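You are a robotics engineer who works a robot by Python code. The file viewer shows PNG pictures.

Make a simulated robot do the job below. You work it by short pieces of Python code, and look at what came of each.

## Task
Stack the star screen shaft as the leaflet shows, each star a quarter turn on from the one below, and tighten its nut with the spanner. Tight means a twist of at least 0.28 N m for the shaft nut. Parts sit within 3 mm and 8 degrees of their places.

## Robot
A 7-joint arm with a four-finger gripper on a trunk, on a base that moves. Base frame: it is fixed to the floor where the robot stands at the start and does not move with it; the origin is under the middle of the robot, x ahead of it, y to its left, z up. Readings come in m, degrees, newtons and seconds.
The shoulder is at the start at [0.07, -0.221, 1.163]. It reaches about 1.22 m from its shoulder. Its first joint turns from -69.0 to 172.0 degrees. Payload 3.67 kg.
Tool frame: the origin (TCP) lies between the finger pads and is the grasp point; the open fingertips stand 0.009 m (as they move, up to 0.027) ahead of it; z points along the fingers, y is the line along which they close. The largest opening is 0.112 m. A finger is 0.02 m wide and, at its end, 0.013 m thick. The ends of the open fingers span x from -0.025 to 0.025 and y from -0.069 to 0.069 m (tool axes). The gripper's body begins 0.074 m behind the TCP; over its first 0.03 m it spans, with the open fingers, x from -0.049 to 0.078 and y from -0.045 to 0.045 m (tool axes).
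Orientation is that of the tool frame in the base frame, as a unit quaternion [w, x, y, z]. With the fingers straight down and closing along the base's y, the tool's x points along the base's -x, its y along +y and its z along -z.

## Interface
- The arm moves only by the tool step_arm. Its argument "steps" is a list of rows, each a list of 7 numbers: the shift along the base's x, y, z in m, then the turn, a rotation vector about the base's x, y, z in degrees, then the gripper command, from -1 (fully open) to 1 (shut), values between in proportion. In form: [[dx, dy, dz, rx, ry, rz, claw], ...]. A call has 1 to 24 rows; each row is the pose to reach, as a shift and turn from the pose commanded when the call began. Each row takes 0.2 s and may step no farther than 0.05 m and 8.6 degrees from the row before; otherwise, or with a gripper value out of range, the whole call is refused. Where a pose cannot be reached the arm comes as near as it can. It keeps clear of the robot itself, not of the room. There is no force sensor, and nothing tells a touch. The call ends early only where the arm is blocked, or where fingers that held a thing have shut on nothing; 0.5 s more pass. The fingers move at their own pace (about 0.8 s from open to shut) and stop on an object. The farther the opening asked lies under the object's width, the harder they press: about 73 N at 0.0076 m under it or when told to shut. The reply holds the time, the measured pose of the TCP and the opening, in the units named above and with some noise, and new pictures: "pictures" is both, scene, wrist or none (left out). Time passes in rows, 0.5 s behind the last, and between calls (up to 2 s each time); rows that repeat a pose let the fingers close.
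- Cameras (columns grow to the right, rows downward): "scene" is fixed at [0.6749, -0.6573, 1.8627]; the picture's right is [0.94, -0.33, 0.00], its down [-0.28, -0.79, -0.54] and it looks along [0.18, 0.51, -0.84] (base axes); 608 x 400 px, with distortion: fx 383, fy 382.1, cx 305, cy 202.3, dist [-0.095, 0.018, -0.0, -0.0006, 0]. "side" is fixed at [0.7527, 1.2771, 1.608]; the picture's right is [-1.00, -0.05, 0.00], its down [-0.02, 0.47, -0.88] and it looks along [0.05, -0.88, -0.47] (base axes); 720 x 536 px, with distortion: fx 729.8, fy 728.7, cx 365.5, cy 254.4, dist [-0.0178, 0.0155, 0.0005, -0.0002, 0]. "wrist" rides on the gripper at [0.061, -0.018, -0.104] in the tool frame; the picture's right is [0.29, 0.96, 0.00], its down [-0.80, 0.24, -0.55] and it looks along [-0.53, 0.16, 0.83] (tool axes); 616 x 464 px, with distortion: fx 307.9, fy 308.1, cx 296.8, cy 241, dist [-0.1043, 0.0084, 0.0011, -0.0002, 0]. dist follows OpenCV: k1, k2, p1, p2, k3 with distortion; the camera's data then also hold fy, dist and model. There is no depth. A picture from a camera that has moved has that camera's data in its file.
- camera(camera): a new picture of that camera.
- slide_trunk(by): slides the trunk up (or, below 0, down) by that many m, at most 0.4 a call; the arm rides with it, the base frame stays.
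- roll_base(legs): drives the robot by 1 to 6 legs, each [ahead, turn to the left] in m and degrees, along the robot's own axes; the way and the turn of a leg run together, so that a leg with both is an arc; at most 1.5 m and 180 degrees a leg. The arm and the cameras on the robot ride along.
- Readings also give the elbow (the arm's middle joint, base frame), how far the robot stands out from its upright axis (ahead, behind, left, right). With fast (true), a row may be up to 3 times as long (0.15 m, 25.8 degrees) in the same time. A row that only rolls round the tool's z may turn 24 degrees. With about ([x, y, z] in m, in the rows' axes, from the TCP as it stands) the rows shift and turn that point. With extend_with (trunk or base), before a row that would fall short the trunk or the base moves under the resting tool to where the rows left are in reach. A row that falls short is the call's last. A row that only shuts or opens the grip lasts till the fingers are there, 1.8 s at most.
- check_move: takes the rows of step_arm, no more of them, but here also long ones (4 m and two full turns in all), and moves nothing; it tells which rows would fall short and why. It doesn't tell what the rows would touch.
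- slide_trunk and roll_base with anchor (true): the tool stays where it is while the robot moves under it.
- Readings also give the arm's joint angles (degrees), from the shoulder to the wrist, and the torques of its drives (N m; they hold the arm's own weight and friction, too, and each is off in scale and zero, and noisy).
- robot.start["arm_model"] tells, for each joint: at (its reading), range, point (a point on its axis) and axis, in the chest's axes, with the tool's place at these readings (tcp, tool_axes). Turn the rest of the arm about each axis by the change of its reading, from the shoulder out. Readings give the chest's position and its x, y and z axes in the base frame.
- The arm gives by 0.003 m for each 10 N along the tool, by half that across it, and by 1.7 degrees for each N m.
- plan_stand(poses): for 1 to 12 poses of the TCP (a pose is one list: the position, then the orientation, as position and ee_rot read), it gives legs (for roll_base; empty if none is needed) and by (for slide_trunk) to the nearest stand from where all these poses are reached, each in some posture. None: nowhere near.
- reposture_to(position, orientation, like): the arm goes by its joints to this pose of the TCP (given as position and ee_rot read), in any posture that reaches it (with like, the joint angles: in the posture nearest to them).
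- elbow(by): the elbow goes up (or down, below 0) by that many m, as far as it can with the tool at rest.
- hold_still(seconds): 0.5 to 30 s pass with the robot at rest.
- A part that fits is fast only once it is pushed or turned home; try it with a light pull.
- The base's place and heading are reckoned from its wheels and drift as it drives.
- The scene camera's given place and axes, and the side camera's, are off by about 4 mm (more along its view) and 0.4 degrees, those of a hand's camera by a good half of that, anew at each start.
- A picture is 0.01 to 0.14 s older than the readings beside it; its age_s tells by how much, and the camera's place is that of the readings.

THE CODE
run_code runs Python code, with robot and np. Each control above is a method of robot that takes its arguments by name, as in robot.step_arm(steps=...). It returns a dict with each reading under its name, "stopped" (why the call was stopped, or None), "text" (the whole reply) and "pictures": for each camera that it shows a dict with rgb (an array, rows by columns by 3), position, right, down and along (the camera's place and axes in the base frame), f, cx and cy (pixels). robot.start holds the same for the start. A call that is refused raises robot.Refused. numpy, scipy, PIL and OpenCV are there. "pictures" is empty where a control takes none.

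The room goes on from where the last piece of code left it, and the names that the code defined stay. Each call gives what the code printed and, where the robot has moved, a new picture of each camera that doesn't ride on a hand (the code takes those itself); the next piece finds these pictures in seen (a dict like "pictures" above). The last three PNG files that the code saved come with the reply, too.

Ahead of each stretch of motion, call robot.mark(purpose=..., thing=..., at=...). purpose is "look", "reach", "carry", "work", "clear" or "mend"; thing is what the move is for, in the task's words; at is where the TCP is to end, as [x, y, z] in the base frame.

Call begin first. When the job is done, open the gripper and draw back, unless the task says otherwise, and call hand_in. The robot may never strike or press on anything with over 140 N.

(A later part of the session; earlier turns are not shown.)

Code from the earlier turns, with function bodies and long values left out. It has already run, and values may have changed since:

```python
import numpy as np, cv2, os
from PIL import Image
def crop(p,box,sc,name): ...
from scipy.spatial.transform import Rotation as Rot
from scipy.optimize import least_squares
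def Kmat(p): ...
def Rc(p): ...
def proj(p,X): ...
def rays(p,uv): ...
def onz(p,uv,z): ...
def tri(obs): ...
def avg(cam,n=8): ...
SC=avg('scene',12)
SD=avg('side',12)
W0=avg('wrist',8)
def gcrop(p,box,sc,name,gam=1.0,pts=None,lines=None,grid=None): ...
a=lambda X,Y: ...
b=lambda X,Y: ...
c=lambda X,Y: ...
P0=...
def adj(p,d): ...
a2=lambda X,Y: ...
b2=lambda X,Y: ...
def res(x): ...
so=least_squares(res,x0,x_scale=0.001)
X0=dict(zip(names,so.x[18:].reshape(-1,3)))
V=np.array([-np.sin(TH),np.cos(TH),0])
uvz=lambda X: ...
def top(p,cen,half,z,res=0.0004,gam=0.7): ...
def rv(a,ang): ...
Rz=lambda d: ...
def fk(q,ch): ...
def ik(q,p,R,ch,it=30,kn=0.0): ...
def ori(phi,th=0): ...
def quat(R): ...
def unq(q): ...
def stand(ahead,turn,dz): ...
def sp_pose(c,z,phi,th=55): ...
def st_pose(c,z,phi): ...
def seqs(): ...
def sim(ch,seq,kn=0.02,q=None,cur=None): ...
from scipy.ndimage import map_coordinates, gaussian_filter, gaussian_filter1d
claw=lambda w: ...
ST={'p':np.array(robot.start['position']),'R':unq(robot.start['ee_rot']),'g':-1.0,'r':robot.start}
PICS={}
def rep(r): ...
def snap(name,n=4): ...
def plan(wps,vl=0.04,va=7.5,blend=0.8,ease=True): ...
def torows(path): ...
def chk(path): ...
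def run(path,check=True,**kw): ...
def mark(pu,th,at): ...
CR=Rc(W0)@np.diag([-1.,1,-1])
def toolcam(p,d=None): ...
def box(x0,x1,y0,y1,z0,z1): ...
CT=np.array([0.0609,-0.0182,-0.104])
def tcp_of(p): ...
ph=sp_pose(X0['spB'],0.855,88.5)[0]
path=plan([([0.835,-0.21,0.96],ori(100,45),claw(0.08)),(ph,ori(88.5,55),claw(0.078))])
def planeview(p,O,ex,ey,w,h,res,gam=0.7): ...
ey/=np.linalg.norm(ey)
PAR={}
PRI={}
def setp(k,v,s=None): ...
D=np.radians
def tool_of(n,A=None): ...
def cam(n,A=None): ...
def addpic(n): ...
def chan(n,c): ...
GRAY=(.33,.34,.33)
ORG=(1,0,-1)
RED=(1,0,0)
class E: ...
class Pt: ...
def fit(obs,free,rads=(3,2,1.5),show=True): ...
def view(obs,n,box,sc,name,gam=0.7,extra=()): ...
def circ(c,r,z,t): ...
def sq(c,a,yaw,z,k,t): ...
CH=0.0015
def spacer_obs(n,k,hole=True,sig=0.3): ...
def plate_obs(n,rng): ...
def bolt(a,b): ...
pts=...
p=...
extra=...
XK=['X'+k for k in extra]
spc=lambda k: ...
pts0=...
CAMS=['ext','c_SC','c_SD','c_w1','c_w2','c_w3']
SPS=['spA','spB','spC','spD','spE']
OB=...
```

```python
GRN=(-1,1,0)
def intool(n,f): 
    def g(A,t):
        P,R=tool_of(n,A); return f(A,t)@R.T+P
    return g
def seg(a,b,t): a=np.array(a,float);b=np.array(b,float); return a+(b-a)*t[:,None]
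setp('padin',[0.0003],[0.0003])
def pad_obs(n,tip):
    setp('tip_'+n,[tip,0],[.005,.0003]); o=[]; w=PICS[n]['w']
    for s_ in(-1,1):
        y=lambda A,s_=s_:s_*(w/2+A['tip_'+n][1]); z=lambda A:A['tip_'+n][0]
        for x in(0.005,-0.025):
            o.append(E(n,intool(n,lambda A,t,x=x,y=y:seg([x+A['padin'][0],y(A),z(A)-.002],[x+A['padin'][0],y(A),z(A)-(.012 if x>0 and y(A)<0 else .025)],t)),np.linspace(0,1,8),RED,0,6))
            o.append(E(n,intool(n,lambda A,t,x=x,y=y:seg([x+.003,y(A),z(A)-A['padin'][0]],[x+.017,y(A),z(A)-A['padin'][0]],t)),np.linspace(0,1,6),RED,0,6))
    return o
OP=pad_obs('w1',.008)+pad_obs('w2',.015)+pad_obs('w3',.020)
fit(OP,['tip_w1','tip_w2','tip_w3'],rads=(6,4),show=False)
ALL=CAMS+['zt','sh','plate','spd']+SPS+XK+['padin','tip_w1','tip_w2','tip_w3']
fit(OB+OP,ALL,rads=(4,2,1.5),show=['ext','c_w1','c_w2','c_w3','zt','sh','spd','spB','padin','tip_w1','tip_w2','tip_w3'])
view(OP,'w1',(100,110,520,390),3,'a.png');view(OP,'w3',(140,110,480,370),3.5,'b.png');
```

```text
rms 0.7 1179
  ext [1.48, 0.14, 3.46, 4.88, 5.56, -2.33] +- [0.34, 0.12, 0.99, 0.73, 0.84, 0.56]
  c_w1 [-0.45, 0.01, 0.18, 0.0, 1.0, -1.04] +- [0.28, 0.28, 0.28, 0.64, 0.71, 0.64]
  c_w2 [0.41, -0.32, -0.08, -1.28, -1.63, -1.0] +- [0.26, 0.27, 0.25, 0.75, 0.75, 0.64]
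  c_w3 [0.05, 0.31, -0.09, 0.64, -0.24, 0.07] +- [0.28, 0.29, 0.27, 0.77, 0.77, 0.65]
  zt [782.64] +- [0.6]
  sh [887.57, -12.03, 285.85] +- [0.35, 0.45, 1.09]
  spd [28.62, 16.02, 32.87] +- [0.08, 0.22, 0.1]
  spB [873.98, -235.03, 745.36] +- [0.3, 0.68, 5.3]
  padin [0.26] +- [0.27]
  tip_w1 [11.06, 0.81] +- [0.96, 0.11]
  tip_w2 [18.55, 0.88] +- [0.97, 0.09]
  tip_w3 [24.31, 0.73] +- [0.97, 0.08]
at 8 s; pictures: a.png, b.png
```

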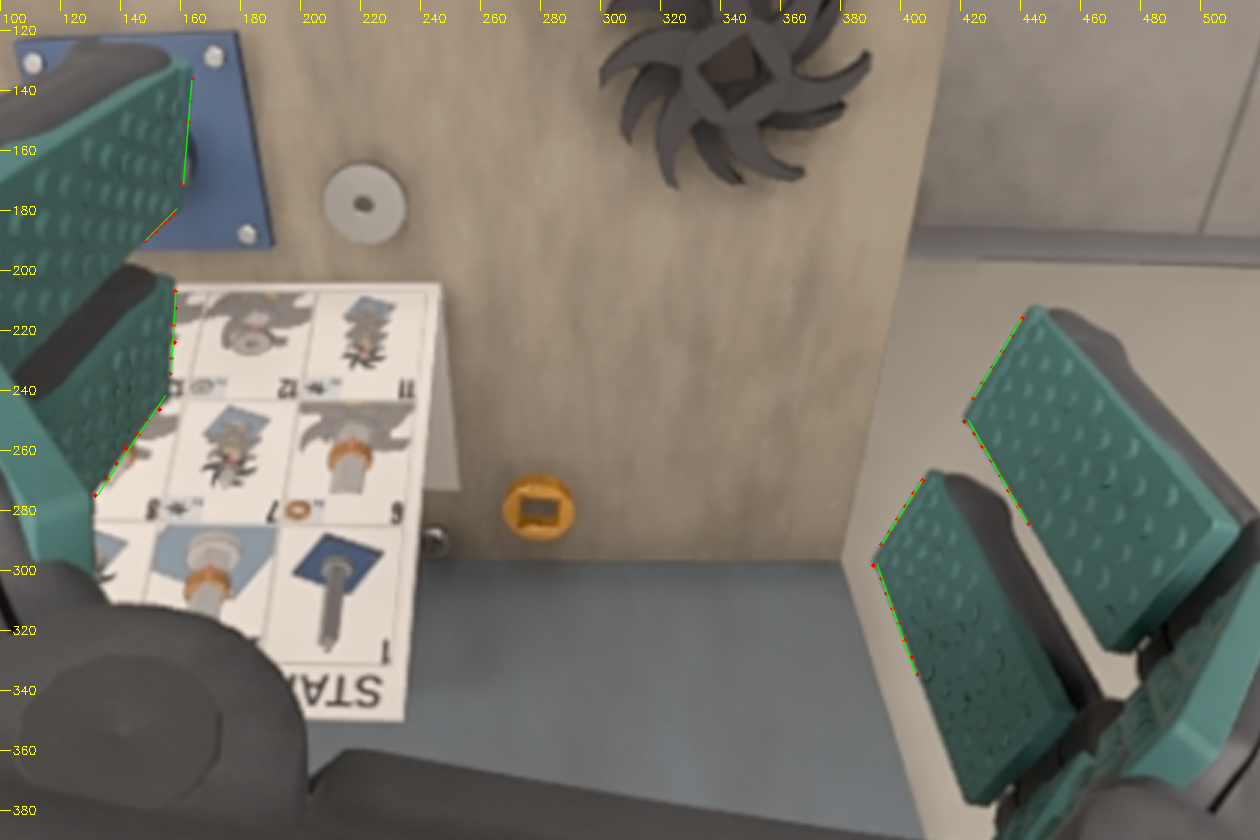

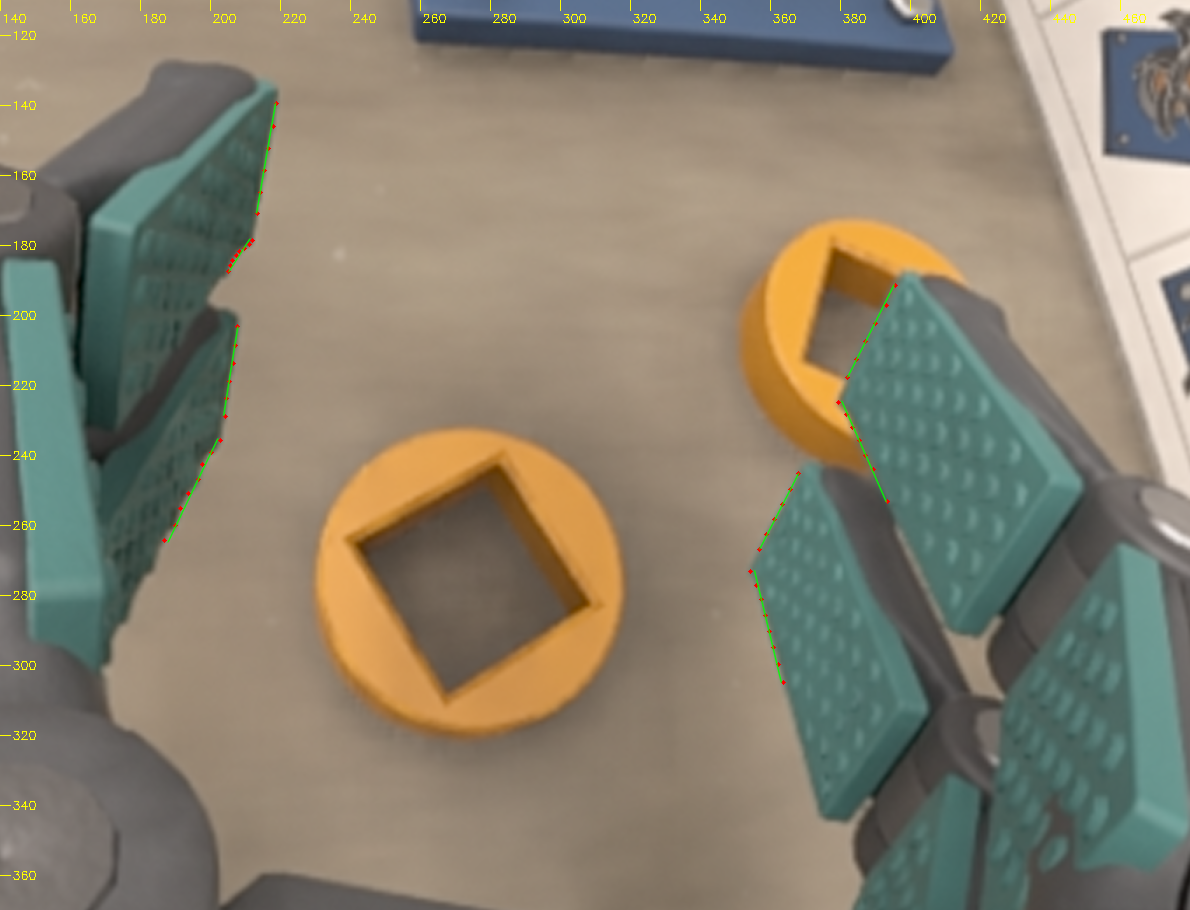

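```python
for o in OP:o.sig=1.0
PRI['tip_w1']=(np.array([.009,.0005]),np.array([.0007,.0005]))
for n in('w2','w3'): PRI['tip_'+n]=(np.array([PAR['tip_'+n][0],.0005]),np.array([.01,.0005]))
fit(OB+OP,ALL,rads=(2,1.5),show=['ext','zt','sh','spd','spB','tip_w1','tip_w2','tip_w3'])
tip=lambda w:0.027-0.05+np.sqrt(0.05**2-(w/2-0.0173)**2)
def sp_grip(c,zb,phi,th=55,back=0.0045,gap=0.002):
    R=ori(phi,th); f=np.radians(phi)
    return np.array([c[0]+back*np.cos(f),c[1]+back*np.sin(f),zb+gap])-R@np.array([-0.025,0,tip(0.056)]),R
pg,Rg=sp_grip(PAR['spB'],PAR['zt'][0],88.5); print(pg,pg-ST['p'])
mark('reach','first spacer',pg)
path=plan([(pg+[0,0,.015],Rg,claw(.076),.03),(pg,Rg,claw(.076),.012)],blend=.5)+[(pg,Rg,claw(.051))]
run(path); p=snap('w4'); print(tcp_of(p)[0]-ST['p'],np.degrees(Rot.from_matrix(tcp_of(p)[1]@ST['R'].T).as_rotvec()))
gcrop(p,(0,0,616,464),2,'a.png',0.8);
```

```text
rms 0.56 1177
  ext [1.6, 0.3, 2.35, 4.18, 4.67, 0.15] +- [0.41, 0.14, 0.72, 0.86, 0.92, 0.93]
  zt [782.86] +- [0.63]
  sh [888.17, -12.59, 283.44] +- [0.38, 0.38, 1.32]
  spd [28.69, 16.05, 32.94] +- [0.07, 0.22, 0.1]
  spB [874.05, -235.95, 743.38] +- [0.31, 0.5, 5.35]
  tip_w1 [9.6, 0.72] +- [0.59, 0.23]
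  tip_w2 [17.18, 0.77] +- [0.71, 0.21]
  tip_w3 [22.91, 0.69] +- [0.73, 0.17]
[ 0.874  -0.2383  0.8202] [ 0.005   0.0058 -0.062 ]
t 10.0 stop None p [0.8736, -0.2413, 0.8186] err mm [-0.4 -3.  -1.6] deg [-0.16  0.28 -0.27] w 0.058 
  q [114.7, 52.4, 28.4, 104.1, 2.9, -37.6, 63.2] tq [40.62, -6.4, 14.4, -1.79, 0.73, -0.92, 0.09] chest [0.1931, -0.0006, 1.1623]
[ 0.0005 -0.0001 -0.0009] [-0.1713  0.2459 -0.181 ]
at 10 s; pictures: scene, side, a.png
```

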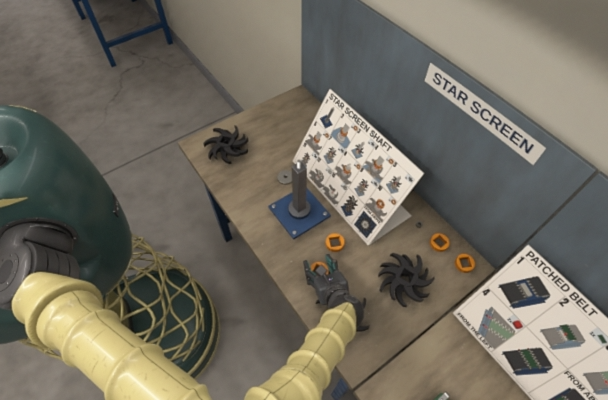

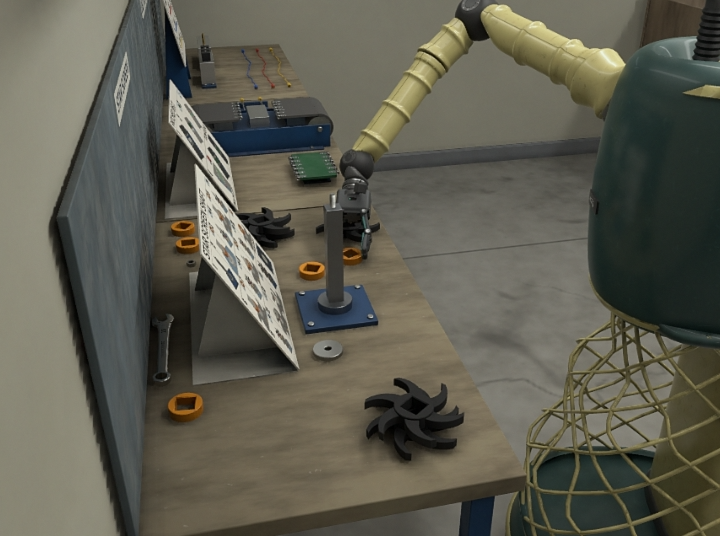

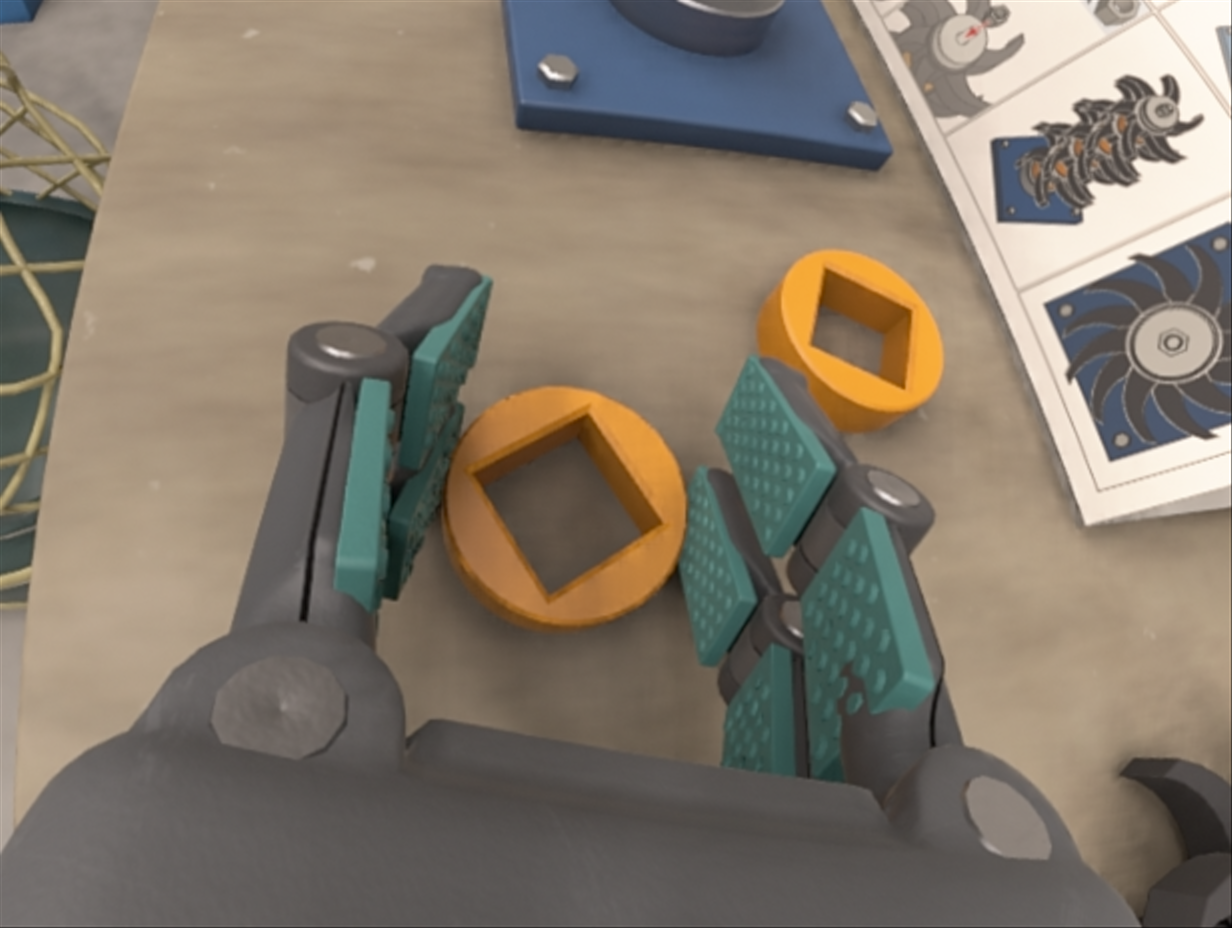

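```python
addpic('w4'); setp('spB4',PAR['spB'],[.01,.01,.2]); CAMS.append('c_w4')
o4=spacer_obs('w4','spB4'); fit(o4,['spB4'],rads=(6,3),show=False)
oa=spacer_obs('w4','spA'); 
OB+=o4+oa+plate_obs('w4',[(0,(-.9,-.3)),(2,(.2,.9)),(3,(-.9,.9))])+[Pt('w4',lambda A:A['XleafBR'],(1084/2,525/2),.7)]
# shaft: side, top z (above table), collar radius, collar top, stud top
setp('shd',[0.031,0.238,0.0365,0.027,0.263],[.003,.005,.003,.003,.005])
def shcorner(A,j,z,ins=0.0005):
    f=A['sh'][2]+np.pi/4+j*np.pi/2; r=A['shd'][0]/np.sqrt(2)-ins; z=np.atleast_1d(z)
    return np.c_[np.full(len(z),A['sh'][0]+r*np.cos(f)),np.full(len(z),A['sh'][1]+r*np.sin(f)),z]
def shaft_sil(n,z0,z1,sig=.4,N=12):
    c=cam(n)['position']; d=PAR['sh'][:2]-c[:2]; an=[np.arctan2(np.cross(d,e),d@e) for e in [shcorner(PAR,j,1)[0,:2]-c[:2] for j in range(4)]]
    return [E(n,lambda A,t,j=j:shcorner(A,j,t),np.linspace(z0,z1,N),GRAY,0,4,sig) for j in(np.argmin(an),np.argmax(an))]
OS=shaft_sil('SD',.85,1.01)+[E('SD',lambda A,t:sq(A['sh'],A['shd'][0]-.001,A['sh'][2],A['zt'][0]+A['shd'][1]-.0005,3,t),[-.8,-.7,-.6,.5,.6,.7,.8],RED,0,3),
 E('SD',lambda A,t:sq(A['sh'],A['shd'][0]-.0005,A['sh'][2],A['zt'][0]+A['shd'][1]-.001,1,t),np.linspace(-.7,.7,6),GRAY,0,3),
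 E('SD',lambda A,t:circ(A['sh'],.0045,A['zt'][0]+A['shd'][4],t),np.linspace(-1.9,-1.1,4),RED,0,3)]
for n,rs in {'w3':[(-.6,.4),(1.9,2.6)],'w2':[(-2.5,-.5),(.9,1.6)],'SD':[(-.9,0),(3.2,4.1)]}.items():
    for r_ in rs: OS.append(E(n,lambda A,t:circ(A['sh'],A['shd'][2]-.0003,A['zt'][0]+A['shd'][3]-.0003,t),np.linspace(*r_,10),RED,-1,4))
for n,r_ in {'w3':(-2.8,-.9),'w4':(-2.4,-.9)}.items(): OS.append(E(n,lambda A,t:circ(A['sh'],A['shd'][2],A['zt'][0]+A['plate'][1]+.0005,t),np.linspace(*r_,12),(0,0,1),1,4))
OB+=OS; ALL+=['c_w4','spB4','shd']
fit(OB+OP,ALL,rads=(3,2,1.5),show=['ext','c_w1','c_w2','c_w3','c_w4','zt','sh','plate','spd','spB','spB4','spA','shd'])
view(OB,'w4',(200,0,480,330),3.5,'a.png');view(OB,'SD',(280,180,390,340),6,'b.png');view(OB,'w3',(240,0,420,140),5,'c.png');
```

```text
rms 0.62 1459
  ext [1.54, 0.33, 2.31, 4.31, 5.09, 0.24] +- [0.39, 0.13, 0.69, 0.81, 0.77, 0.81]
  c_w1 [-0.47, 0.16, 0.25, -0.23, 0.91, -0.67] +- [0.28, 0.28, 0.28, 0.65, 0.72, 0.64]
  c_w2 [0.31, -0.44, -0.35, -1.49, -0.57, -0.66] +- [0.25, 0.26, 0.24, 0.72, 0.72, 0.61]
  c_w3 [-0.05, 0.32, -0.73, -0.25, -0.98, -0.43] +- [0.21, 0.22, 0.22, 0.68, 0.74, 0.6]
  zt [781.9] +- [0.56]
  sh [888.13, -12.66, 283.78] +- [0.31, 0.34, 1.23]
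  plate [147.89, 11.03, 121.54, 15.56] +- [0.17, 0.14, 0.3, 0.25]
  spd [28.52, 17.06, 32.72] +- [0.05, 0.11, 0.07]
  spA [955.41, -161.08, -174.72] +- [0.29, 0.42, 6.09]
  spB [873.86, -236.16, 743.3] +- [0.24, 0.46, 5.3]
  c_w4 [0.23, -0.05, 0.82, 0.89, 0.01, -0.16] +- [0.22, 0.22, 0.22, 0.71, 0.72, 0.71]
  spB4 [874.38, -235.99, 738.44] +- [0.24, 0.46, 4.08]
  shd [32.81, 238.12, 35.91, 29.04, 260.36] +- [0.29, 0.42, 0.09, 0.16, 0.53]
at 10 s; pictures: a.png, b.png, c.png
```

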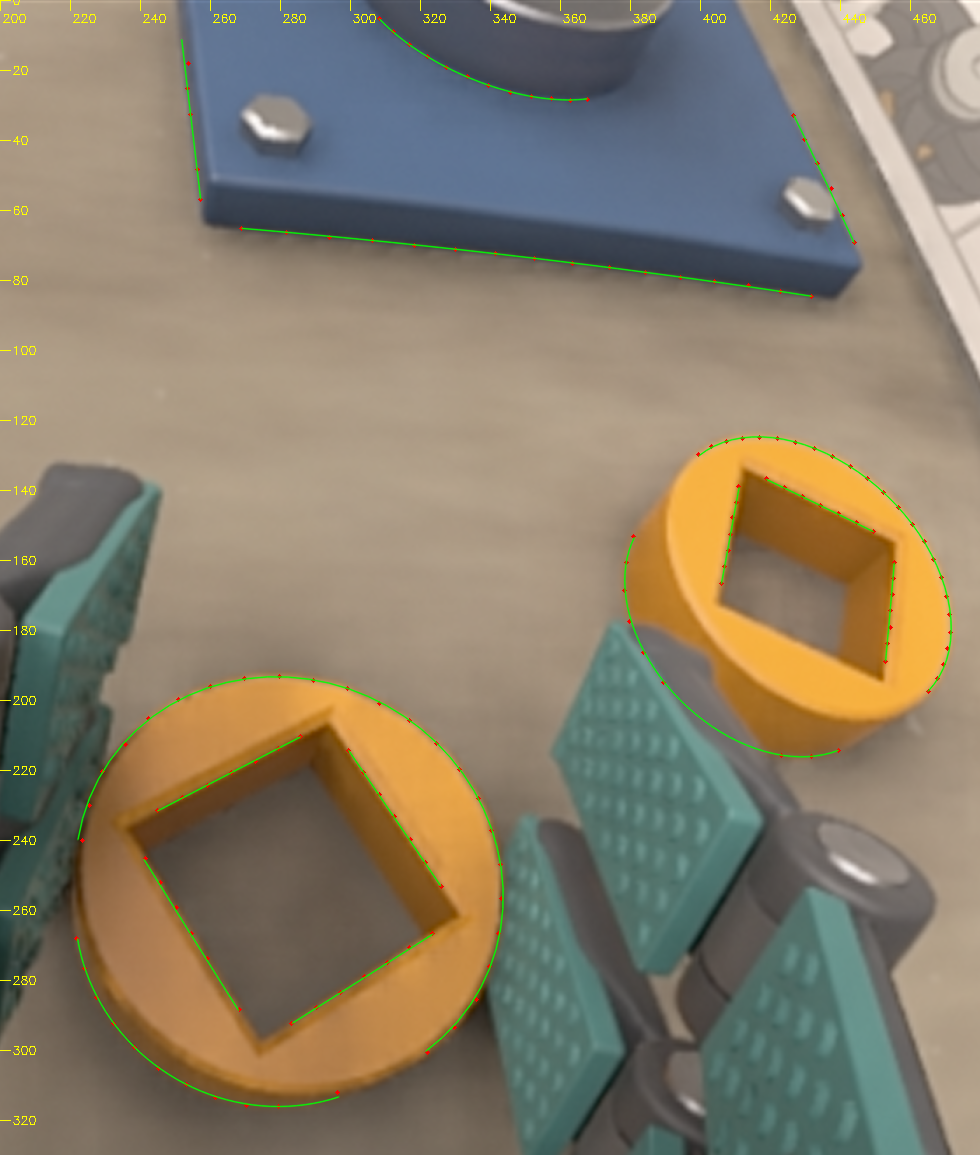

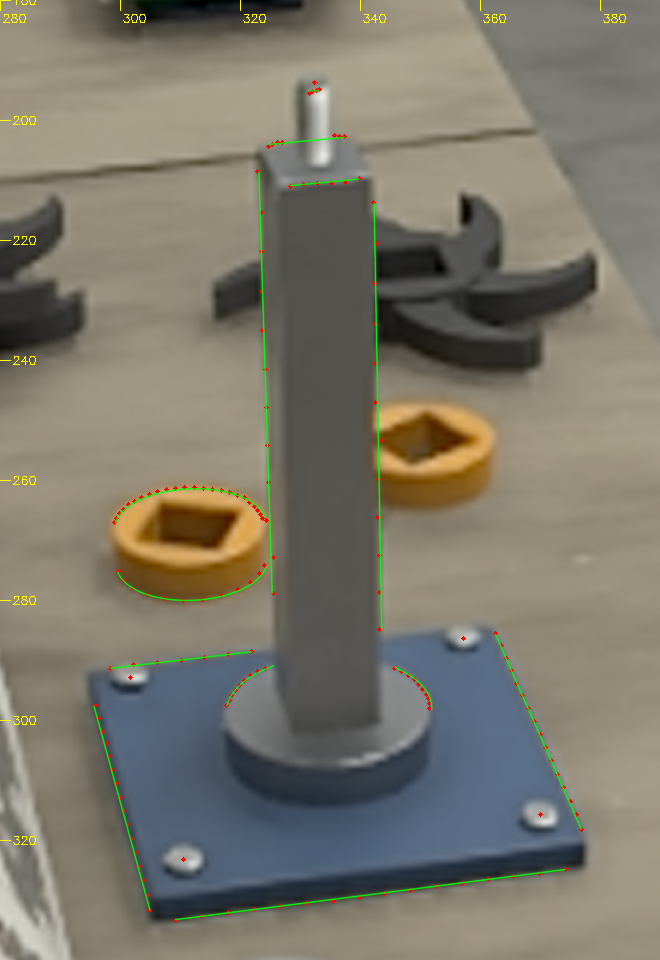

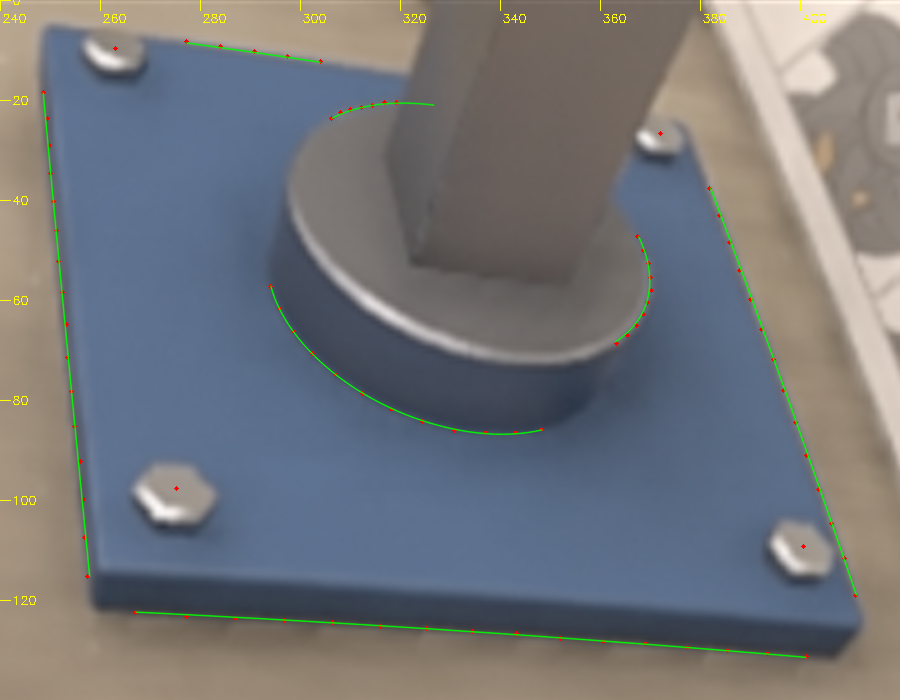

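```python
def wrap(a,m): return (a+m/2)%m-m/2
P4,R4=tool_of('w4')
HELD=dict(o=R4.T@(np.r_[PAR['spB4'][:2],PAR['zt'][0]]-P4),R=R4.T@Rz(np.degrees(PAR['spB4'][2])))
def tool_for(c,z,yaw):
    R=Rz(yaw)@HELD['R'].T; return np.array([c[0],c[1],z])-R@HELD['o'],R
sy=np.degrees(PAR['sh'][2]); S=PAR['sh'][:2].copy(); g=ST['g']; y0=np.degrees(PAR['spB4'][2])
mark('carry','first spacer',tool_for(S,0.811,sy)[0])
path=plan([(*tool_for(PAR['spB4'],0.81,y0),g,.02),(*tool_for([.882,-.10],1.05,sy+3),g),(*tool_for(S,1.064,sy),g,.03),(*tool_for(S,1.027,sy),g,.015)])
print(len(path)); run(path)
def look(n):
    p=snap(n); addpic(n); P,R=tcp_of(p); print('cam-derived err',((P-ST['p'])*1000).round(1),np.degrees(Rot.from_matrix(R@ST['R'].T).as_rotvec()).round(2)); gcrop(p,(0,0,616,464),2,'a.png',0.75); return p
p=look('w5'); gcrop(p,(210,180,360,340),7,'b.png',0.7,grid=10);
```

```text
16
t 14.4 stop None p [0.8868, -0.0151, 1.0649] err mm [-0.6 -0.1 -0.2] deg [ 0.19  0.22 -0.02] w 0.058 
  q [136.5, 36.3, 35.8, 122.9, 23.7, -1.3, 89.5] tq [40.41, -5.33, 13.74, -6.94, 0.11, 0.06, 0.23] chest [0.1931, -0.0004, 1.1622]
cam-derived err [ 1.4 -0.9 -1. ] [0.19 0.22 0.15]
at 14 s; pictures: scene, side, a.png, b.png
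```

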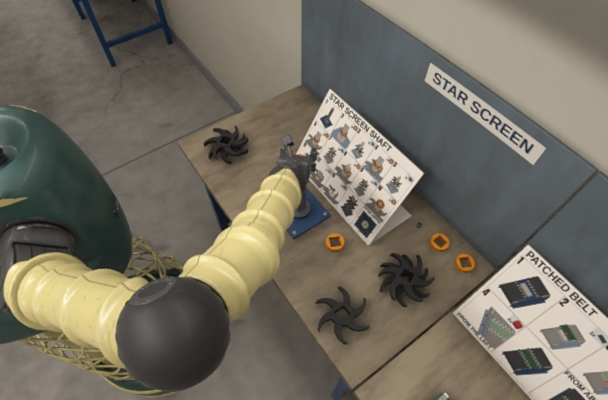

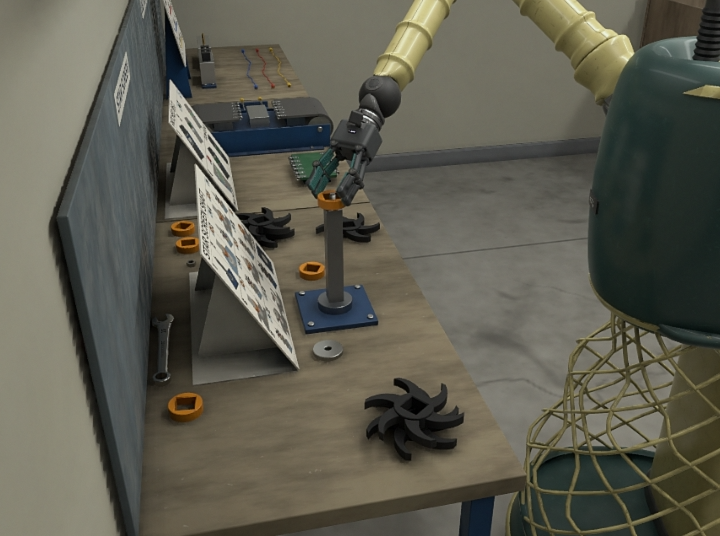

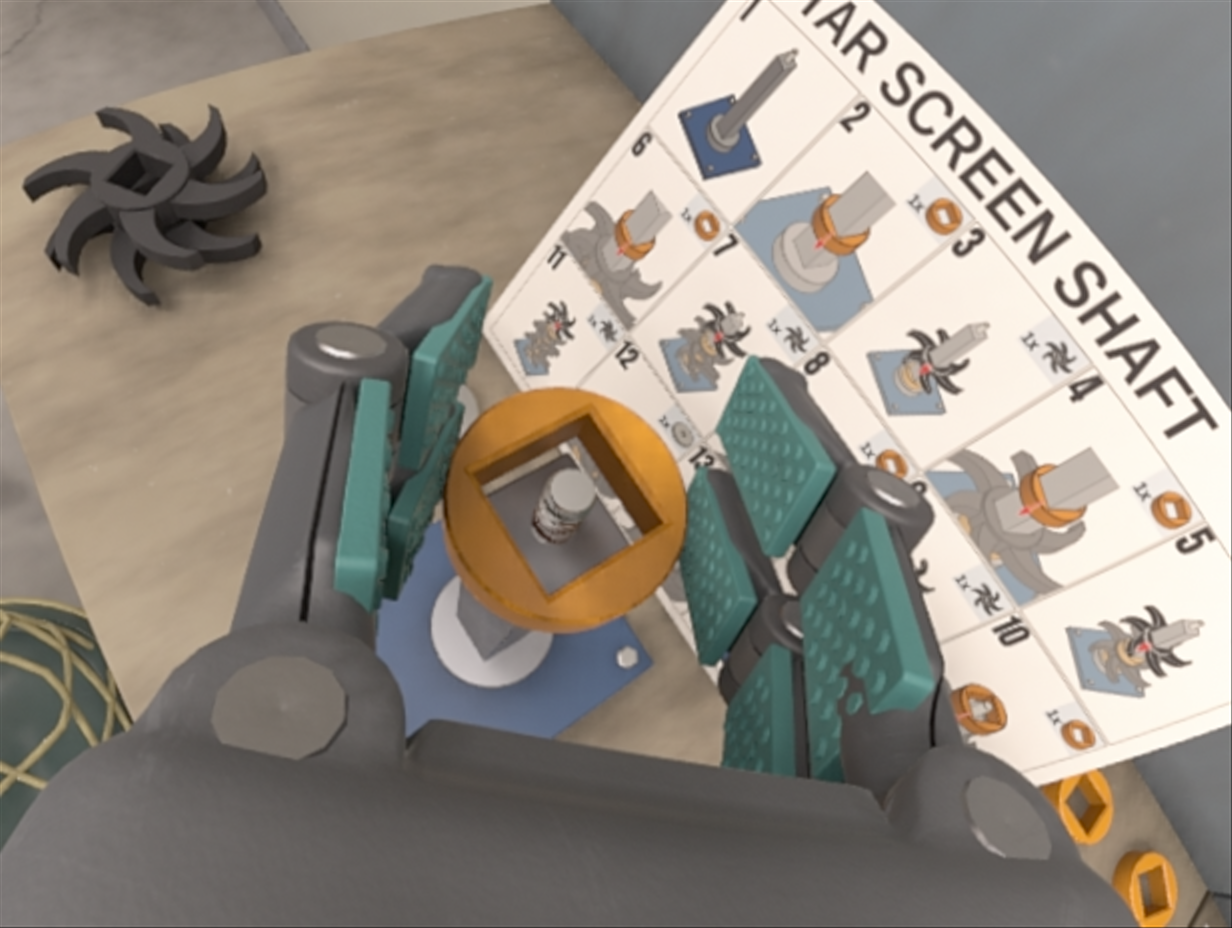

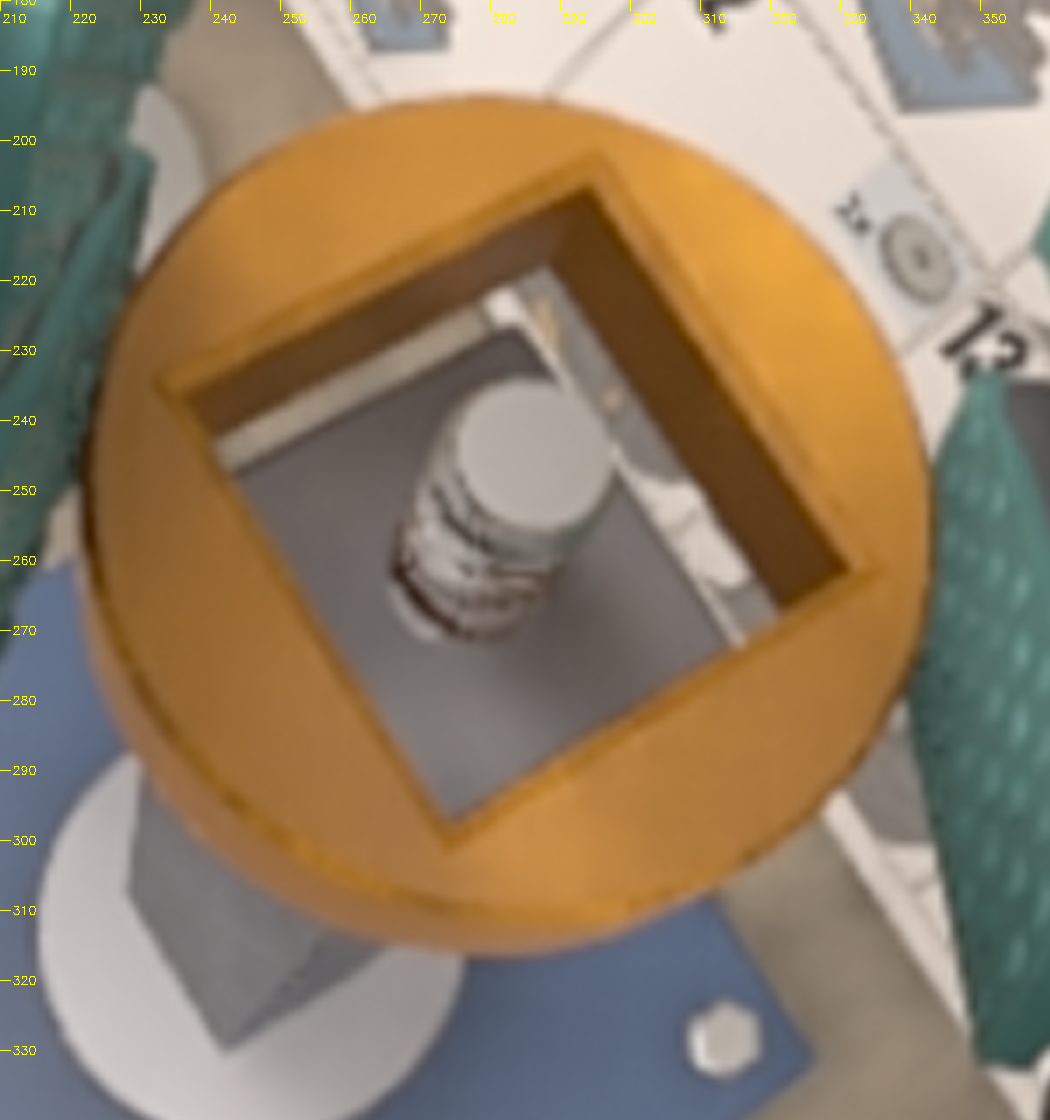

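```python
setp('studr',[.005],[.0005]); PAR['shd'][4]=0.265
OB=[o for o in OB if o is not OS[4]]
def top_obs(n,edges=(),stud=None,collar=()):
    o=[E(n,lambda A,t,j=j:sq(A['sh'],A['shd'][0]-.0004,A['sh'][2],A['zt'][0]+A['shd'][1]-.0006,j,t),np.linspace(t0,t1,10),GRAY,0,4) for j,t0,t1 in edges]
    if stud: o.append(E(n,lambda A,t:circ(A['sh'],A['studr'][0],A['zt'][0]+A['shd'][4],t),np.linspace(*stud,20),GRAY,0,4))
    for r_ in collar: o.append(E(n,lambda A,t:circ(A['sh'],A['shd'][2]-.0003,A['zt'][0]+A['shd'][3]-.0003,t),np.linspace(*r_,16),RED,-1,4))
    return o
O5=top_obs('w5',[(0,-.7,0),(1,-.8,.7)],(0,6.1),[(2.3,5.6)])+plate_obs('w5',[(3,(.2,.9)),(0,(-.95,-.7))])+[Pt('w5',bolt(1,-1),(210+728/7,180+1038/7)),Pt('w5',lambda A:np.r_[A['sh'][:2],A['zt'][0]+A['shd'][4]],(286.3,245),.5),Pt('SD',lambda A:np.r_[A['sh'][:2],A['zt'][0]+A['shd'][4]],(332.1,193.2),.4),Pt('w5',lambda A:A['XstarL'],(138/2,172/2),1)]
O5+=[E('w5',lambda A,t,j=j:sq(A['sh'],A['shd'][0],A['sh'][2],A['zt'][0]+A['shd'][3],j,t),np.linspace(-.7,.6,6),GRAY,1,4) for j in(2,3)]
OB+=O5; ALL+=['c_w5','studr']
fit(OB+OP,ALL,rads=(3,2,1.5),show=['ext','c_w1','c_w2','c_w3','c_w4','c_w5','zt','sh','spd','shd','studr'])
# held spacer, free 6 dof
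def body(k,f):
    return lambda A,t:f(A,t)@(Rot.from_rotvec([A[k][4],A[k][5],0]).as_matrix()@Rz(np.degrees(A[k][3]))).T+A[k][:3]
def held_now(n,tilt=1.0):
    P,R=tool_of(n); M=R@HELD['R']; setp('h',np.r_[P+R@HELD['o'],np.arctan2(M[1,0],M[0,0]),-M[1,2],M[0,2]],[.003,.003,.001,.1,D(tilt),D(tilt)])
def held_spacer_obs(n):
    c=cam(n)['position']; d=c[:2]-PAR['h'][:2]; az=np.arctan2(d[1],d[0])-PAR['h'][3]; h=np.arccos(min(1,0.029/np.linalg.norm(d))); O=[0,0]
    o=[E(n,body('h',lambda A,t:circ(O,A['spd'][0],A['spd'][1]-0.0003,t)),np.linspace(az+h+.15,az+2*np.pi-h-.15,30),ORG,-1,12),E(n,body('h',lambda A,t:circ(O,A['spd'][0],0.0003,t)),np.linspace(az-h+.15,az+h-.15,12),ORG,-1,8)]
    for j in range(4): o.append(E(n,body('h',lambda A,t,j=j:sq(O,A['spd'][2],0,A['spd'][1]-CH,j,t)),np.linspace(-.7,.7,7),RED,1,8))
    return o
held_now('w5'); print('pred',PAR['h']*1000); oh=held_spacer_obs('w5'); fit(oh,['h'])
view(OB+oh,'w5',(200,180,360,370),6,'a.png',extra=[body('h',lambda A,t,j=j:sq([0,0],A['spd'][2],0,CH,j,t))(PAR,np.linspace(-1,1,5)) for j in(0,1)]);
```

```text
rms 0.64 1545
  ext [2.13, 0.16, 2.2, 3.18, 2.68, 0.25] +- [0.37, 0.11, 0.59, 0.74, 0.65, 0.69]
  c_w1 [-0.54, 0.08, 0.19, -1.04, 1.62, -0.98] +- [0.28, 0.27, 0.28, 0.61, 0.69, 0.61]
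  c_w2 [0.29, -0.44, -0.6, -1.25, -0.02, -1.19] +- [0.24, 0.26, 0.23, 0.71, 0.71, 0.59]
  c_w3 [0.19, 0.24, -0.64, 0.25, -1.04, -0.66] +- [0.19, 0.2, 0.22, 0.67, 0.72, 0.58]
  zt [782.15] +- [0.55]
  sh [888.73, -12.84, 282.73] +- [0.24, 0.31, 1.11]
  spd [28.56, 17.05, 32.78] +- [0.05, 0.11, 0.06]
  c_w4 [0.49, -0.19, 0.85, 1.1, -0.12, -0.45] +- [0.2, 0.21, 0.22, 0.7, 0.71, 0.71]
  shd [31.94, 237.45, 35.69, 29.07, 265.62] +- [0.15, 0.34, 0.07, 0.16, 0.43]
  c_w5 [-0.41, 0.3, 0.19, -2.37, 0.07, 0.2] +- [0.24, 0.2, 0.26, 0.67, 0.65, 0.81]
  studr [4.99] +- [0.04]
pred [ 888.9746  -13.2109 1026.1913  286.5131    0.8852    3.9475]
rms 0.84 73
  h [888.74, -13.33, 1026.22, 291.24, -12.6, 30.33] +- [0.06, 0.06, 0.11, 4.48, 4.67, 4.55]
at 14 s; pictures: a.png
```

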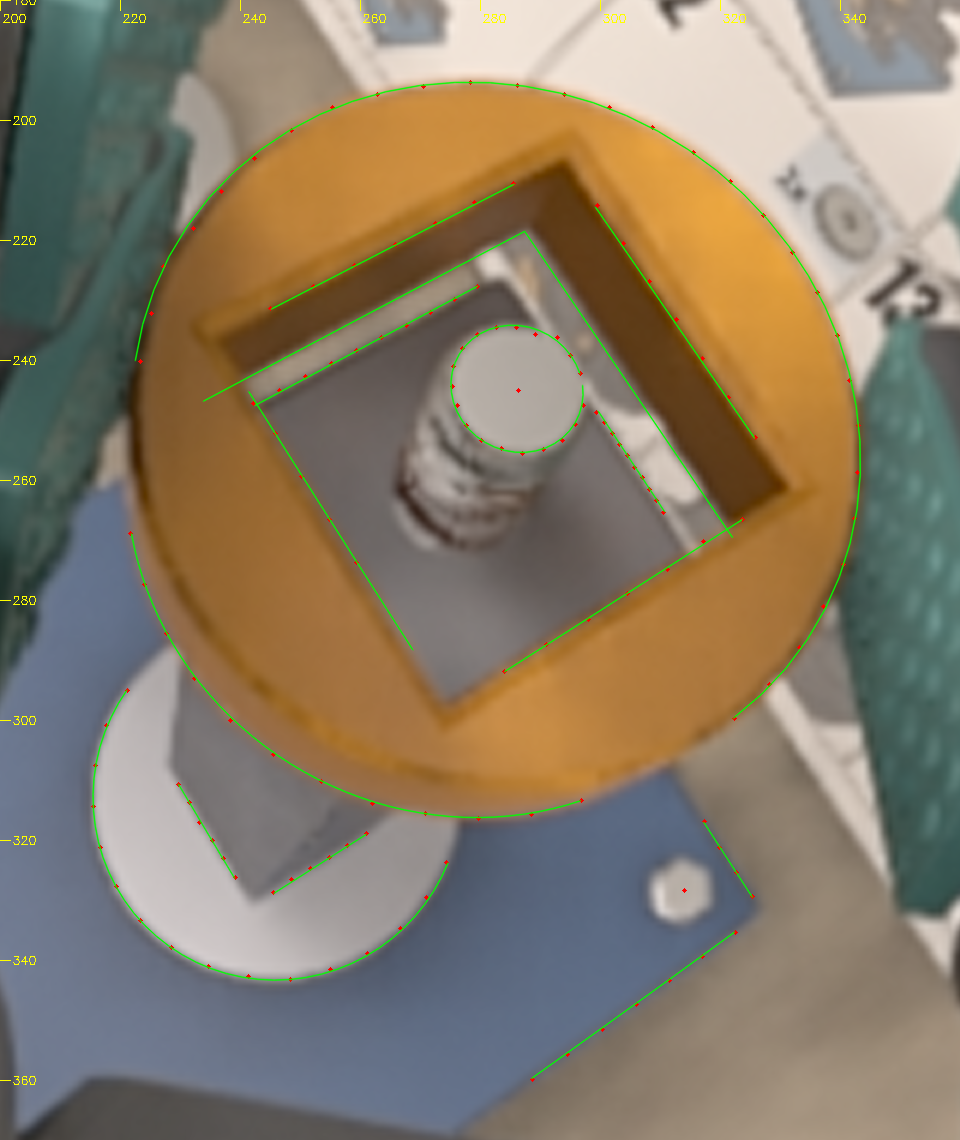

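```python
R1=Rz(-0.2)@ST['R']; p1=ST['p']+[-0.0001,0.0005,0]
path=plan([(p1+[0,0,-.003],R1,g,.004),(p1+[0,0,-.02],R1,g,.006)],blend=.4); run(path); p=look('w6')
held_now('w6'); print('pred',PAR['h']*1000); oh=held_spacer_obs('w6'); fit(oh,['h'])
```

```text
t 15.7 stop None p [0.8881, -0.017, 1.0463] err mm [ 0.8 -2.5  1.2] deg [0.23 0.35 0.26] w 0.058 
  q [133.8, 37.2, 36.8, 122.9, 23.0, 0.0, 88.3] tq [41.25, -3.21, 13.29, -7.16, -0.05, 0.81, -0.03] chest [0.1928, -0.0001, 1.1623]
cam-derived err [ 2.  -0.9  0.6] [0.25 0.35 0.31]
pred [ 889.7865  -12.8882 1007.5583  285.7273    4.3188    6.0667]
rms 0.9 72
  h [889.51, -13.0, 1007.67, 289.1, -16.48, 48.06] +- [0.06, 0.06, 0.12, 4.51, 4.78, 4.92]
at 16 s; pictures: scene, side, a.png
```

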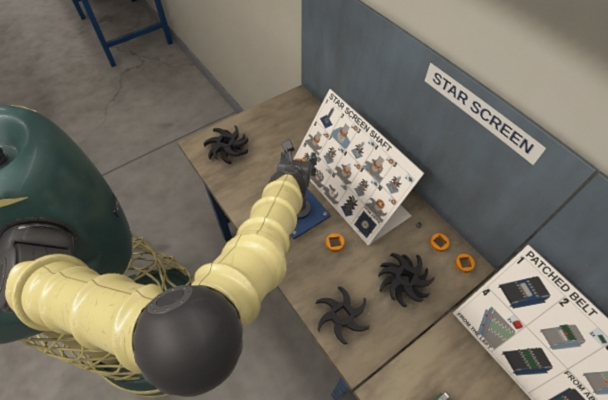

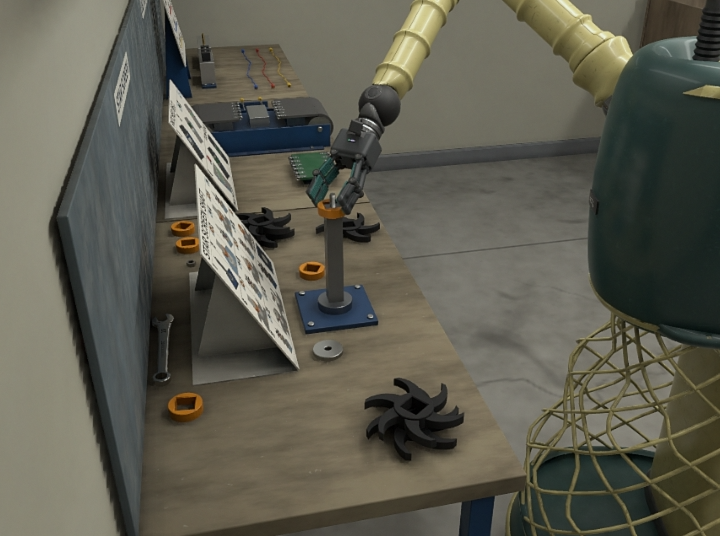

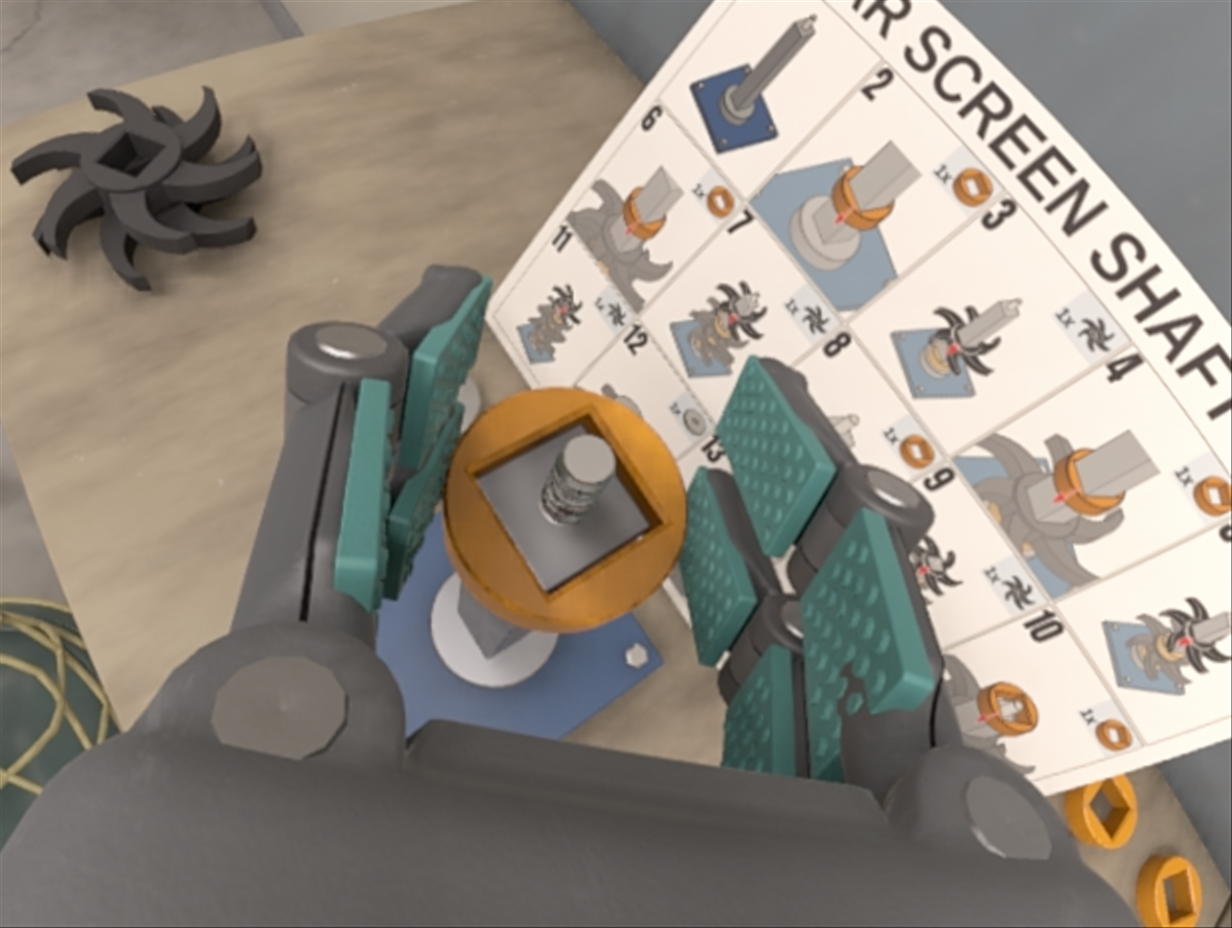

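```python
p1=ST['p']+[-0.0003,0,0]; R1=ST['R']
path=plan([(p1+[0,0,-.18],R1,g,.022),(p1+[0,0,-.196],R1,g,.007)],blend=.7); run(path); p=look('w7')
held_now('w7'); print('pred',PAR['h']*1000); oh=held_spacer_obs('w7'); fit(oh,['h'])
XL=PAR['XstarL'];print(XL)
Image.fromarray(np.hstack([top(cam('w6'),XL,0.09,0.827,.0003,.5),top(cam('w1'),XL,0.09,0.827,.0003,.5)])).save('b.png')
```

```text
t 18.2 stop None p [0.8879, -0.016, 0.8504] err mm [ 0.9 -1.5  1.3] deg [0.15 0.19 0.05] w 0.058 
  q [104.7, 42.3, 47.9, 118.7, 7.8, 9.9, 83.4] tq [42.36, -0.37, 13.51, 0.53, -0.11, 0.38, 0.12] chest [0.1934, -0.0003, 1.164]
cam-derived err [ 1.9 -0.7 -0.1] [0.12 0.09 0.03]
pred [889.5299 -12.8029 810.9466 280.8435   2.1499   1.6294]
rms 1.35 42
  h [889.73, -12.59, 810.34, 289.6, 93.6, -31.86] +- [0.09, 0.07, 0.28, 5.59, 6.54, 5.33]
[0.7249 0.3399 0.8274]
at 18 s; pictures: scene, side, a.png, b.png
```

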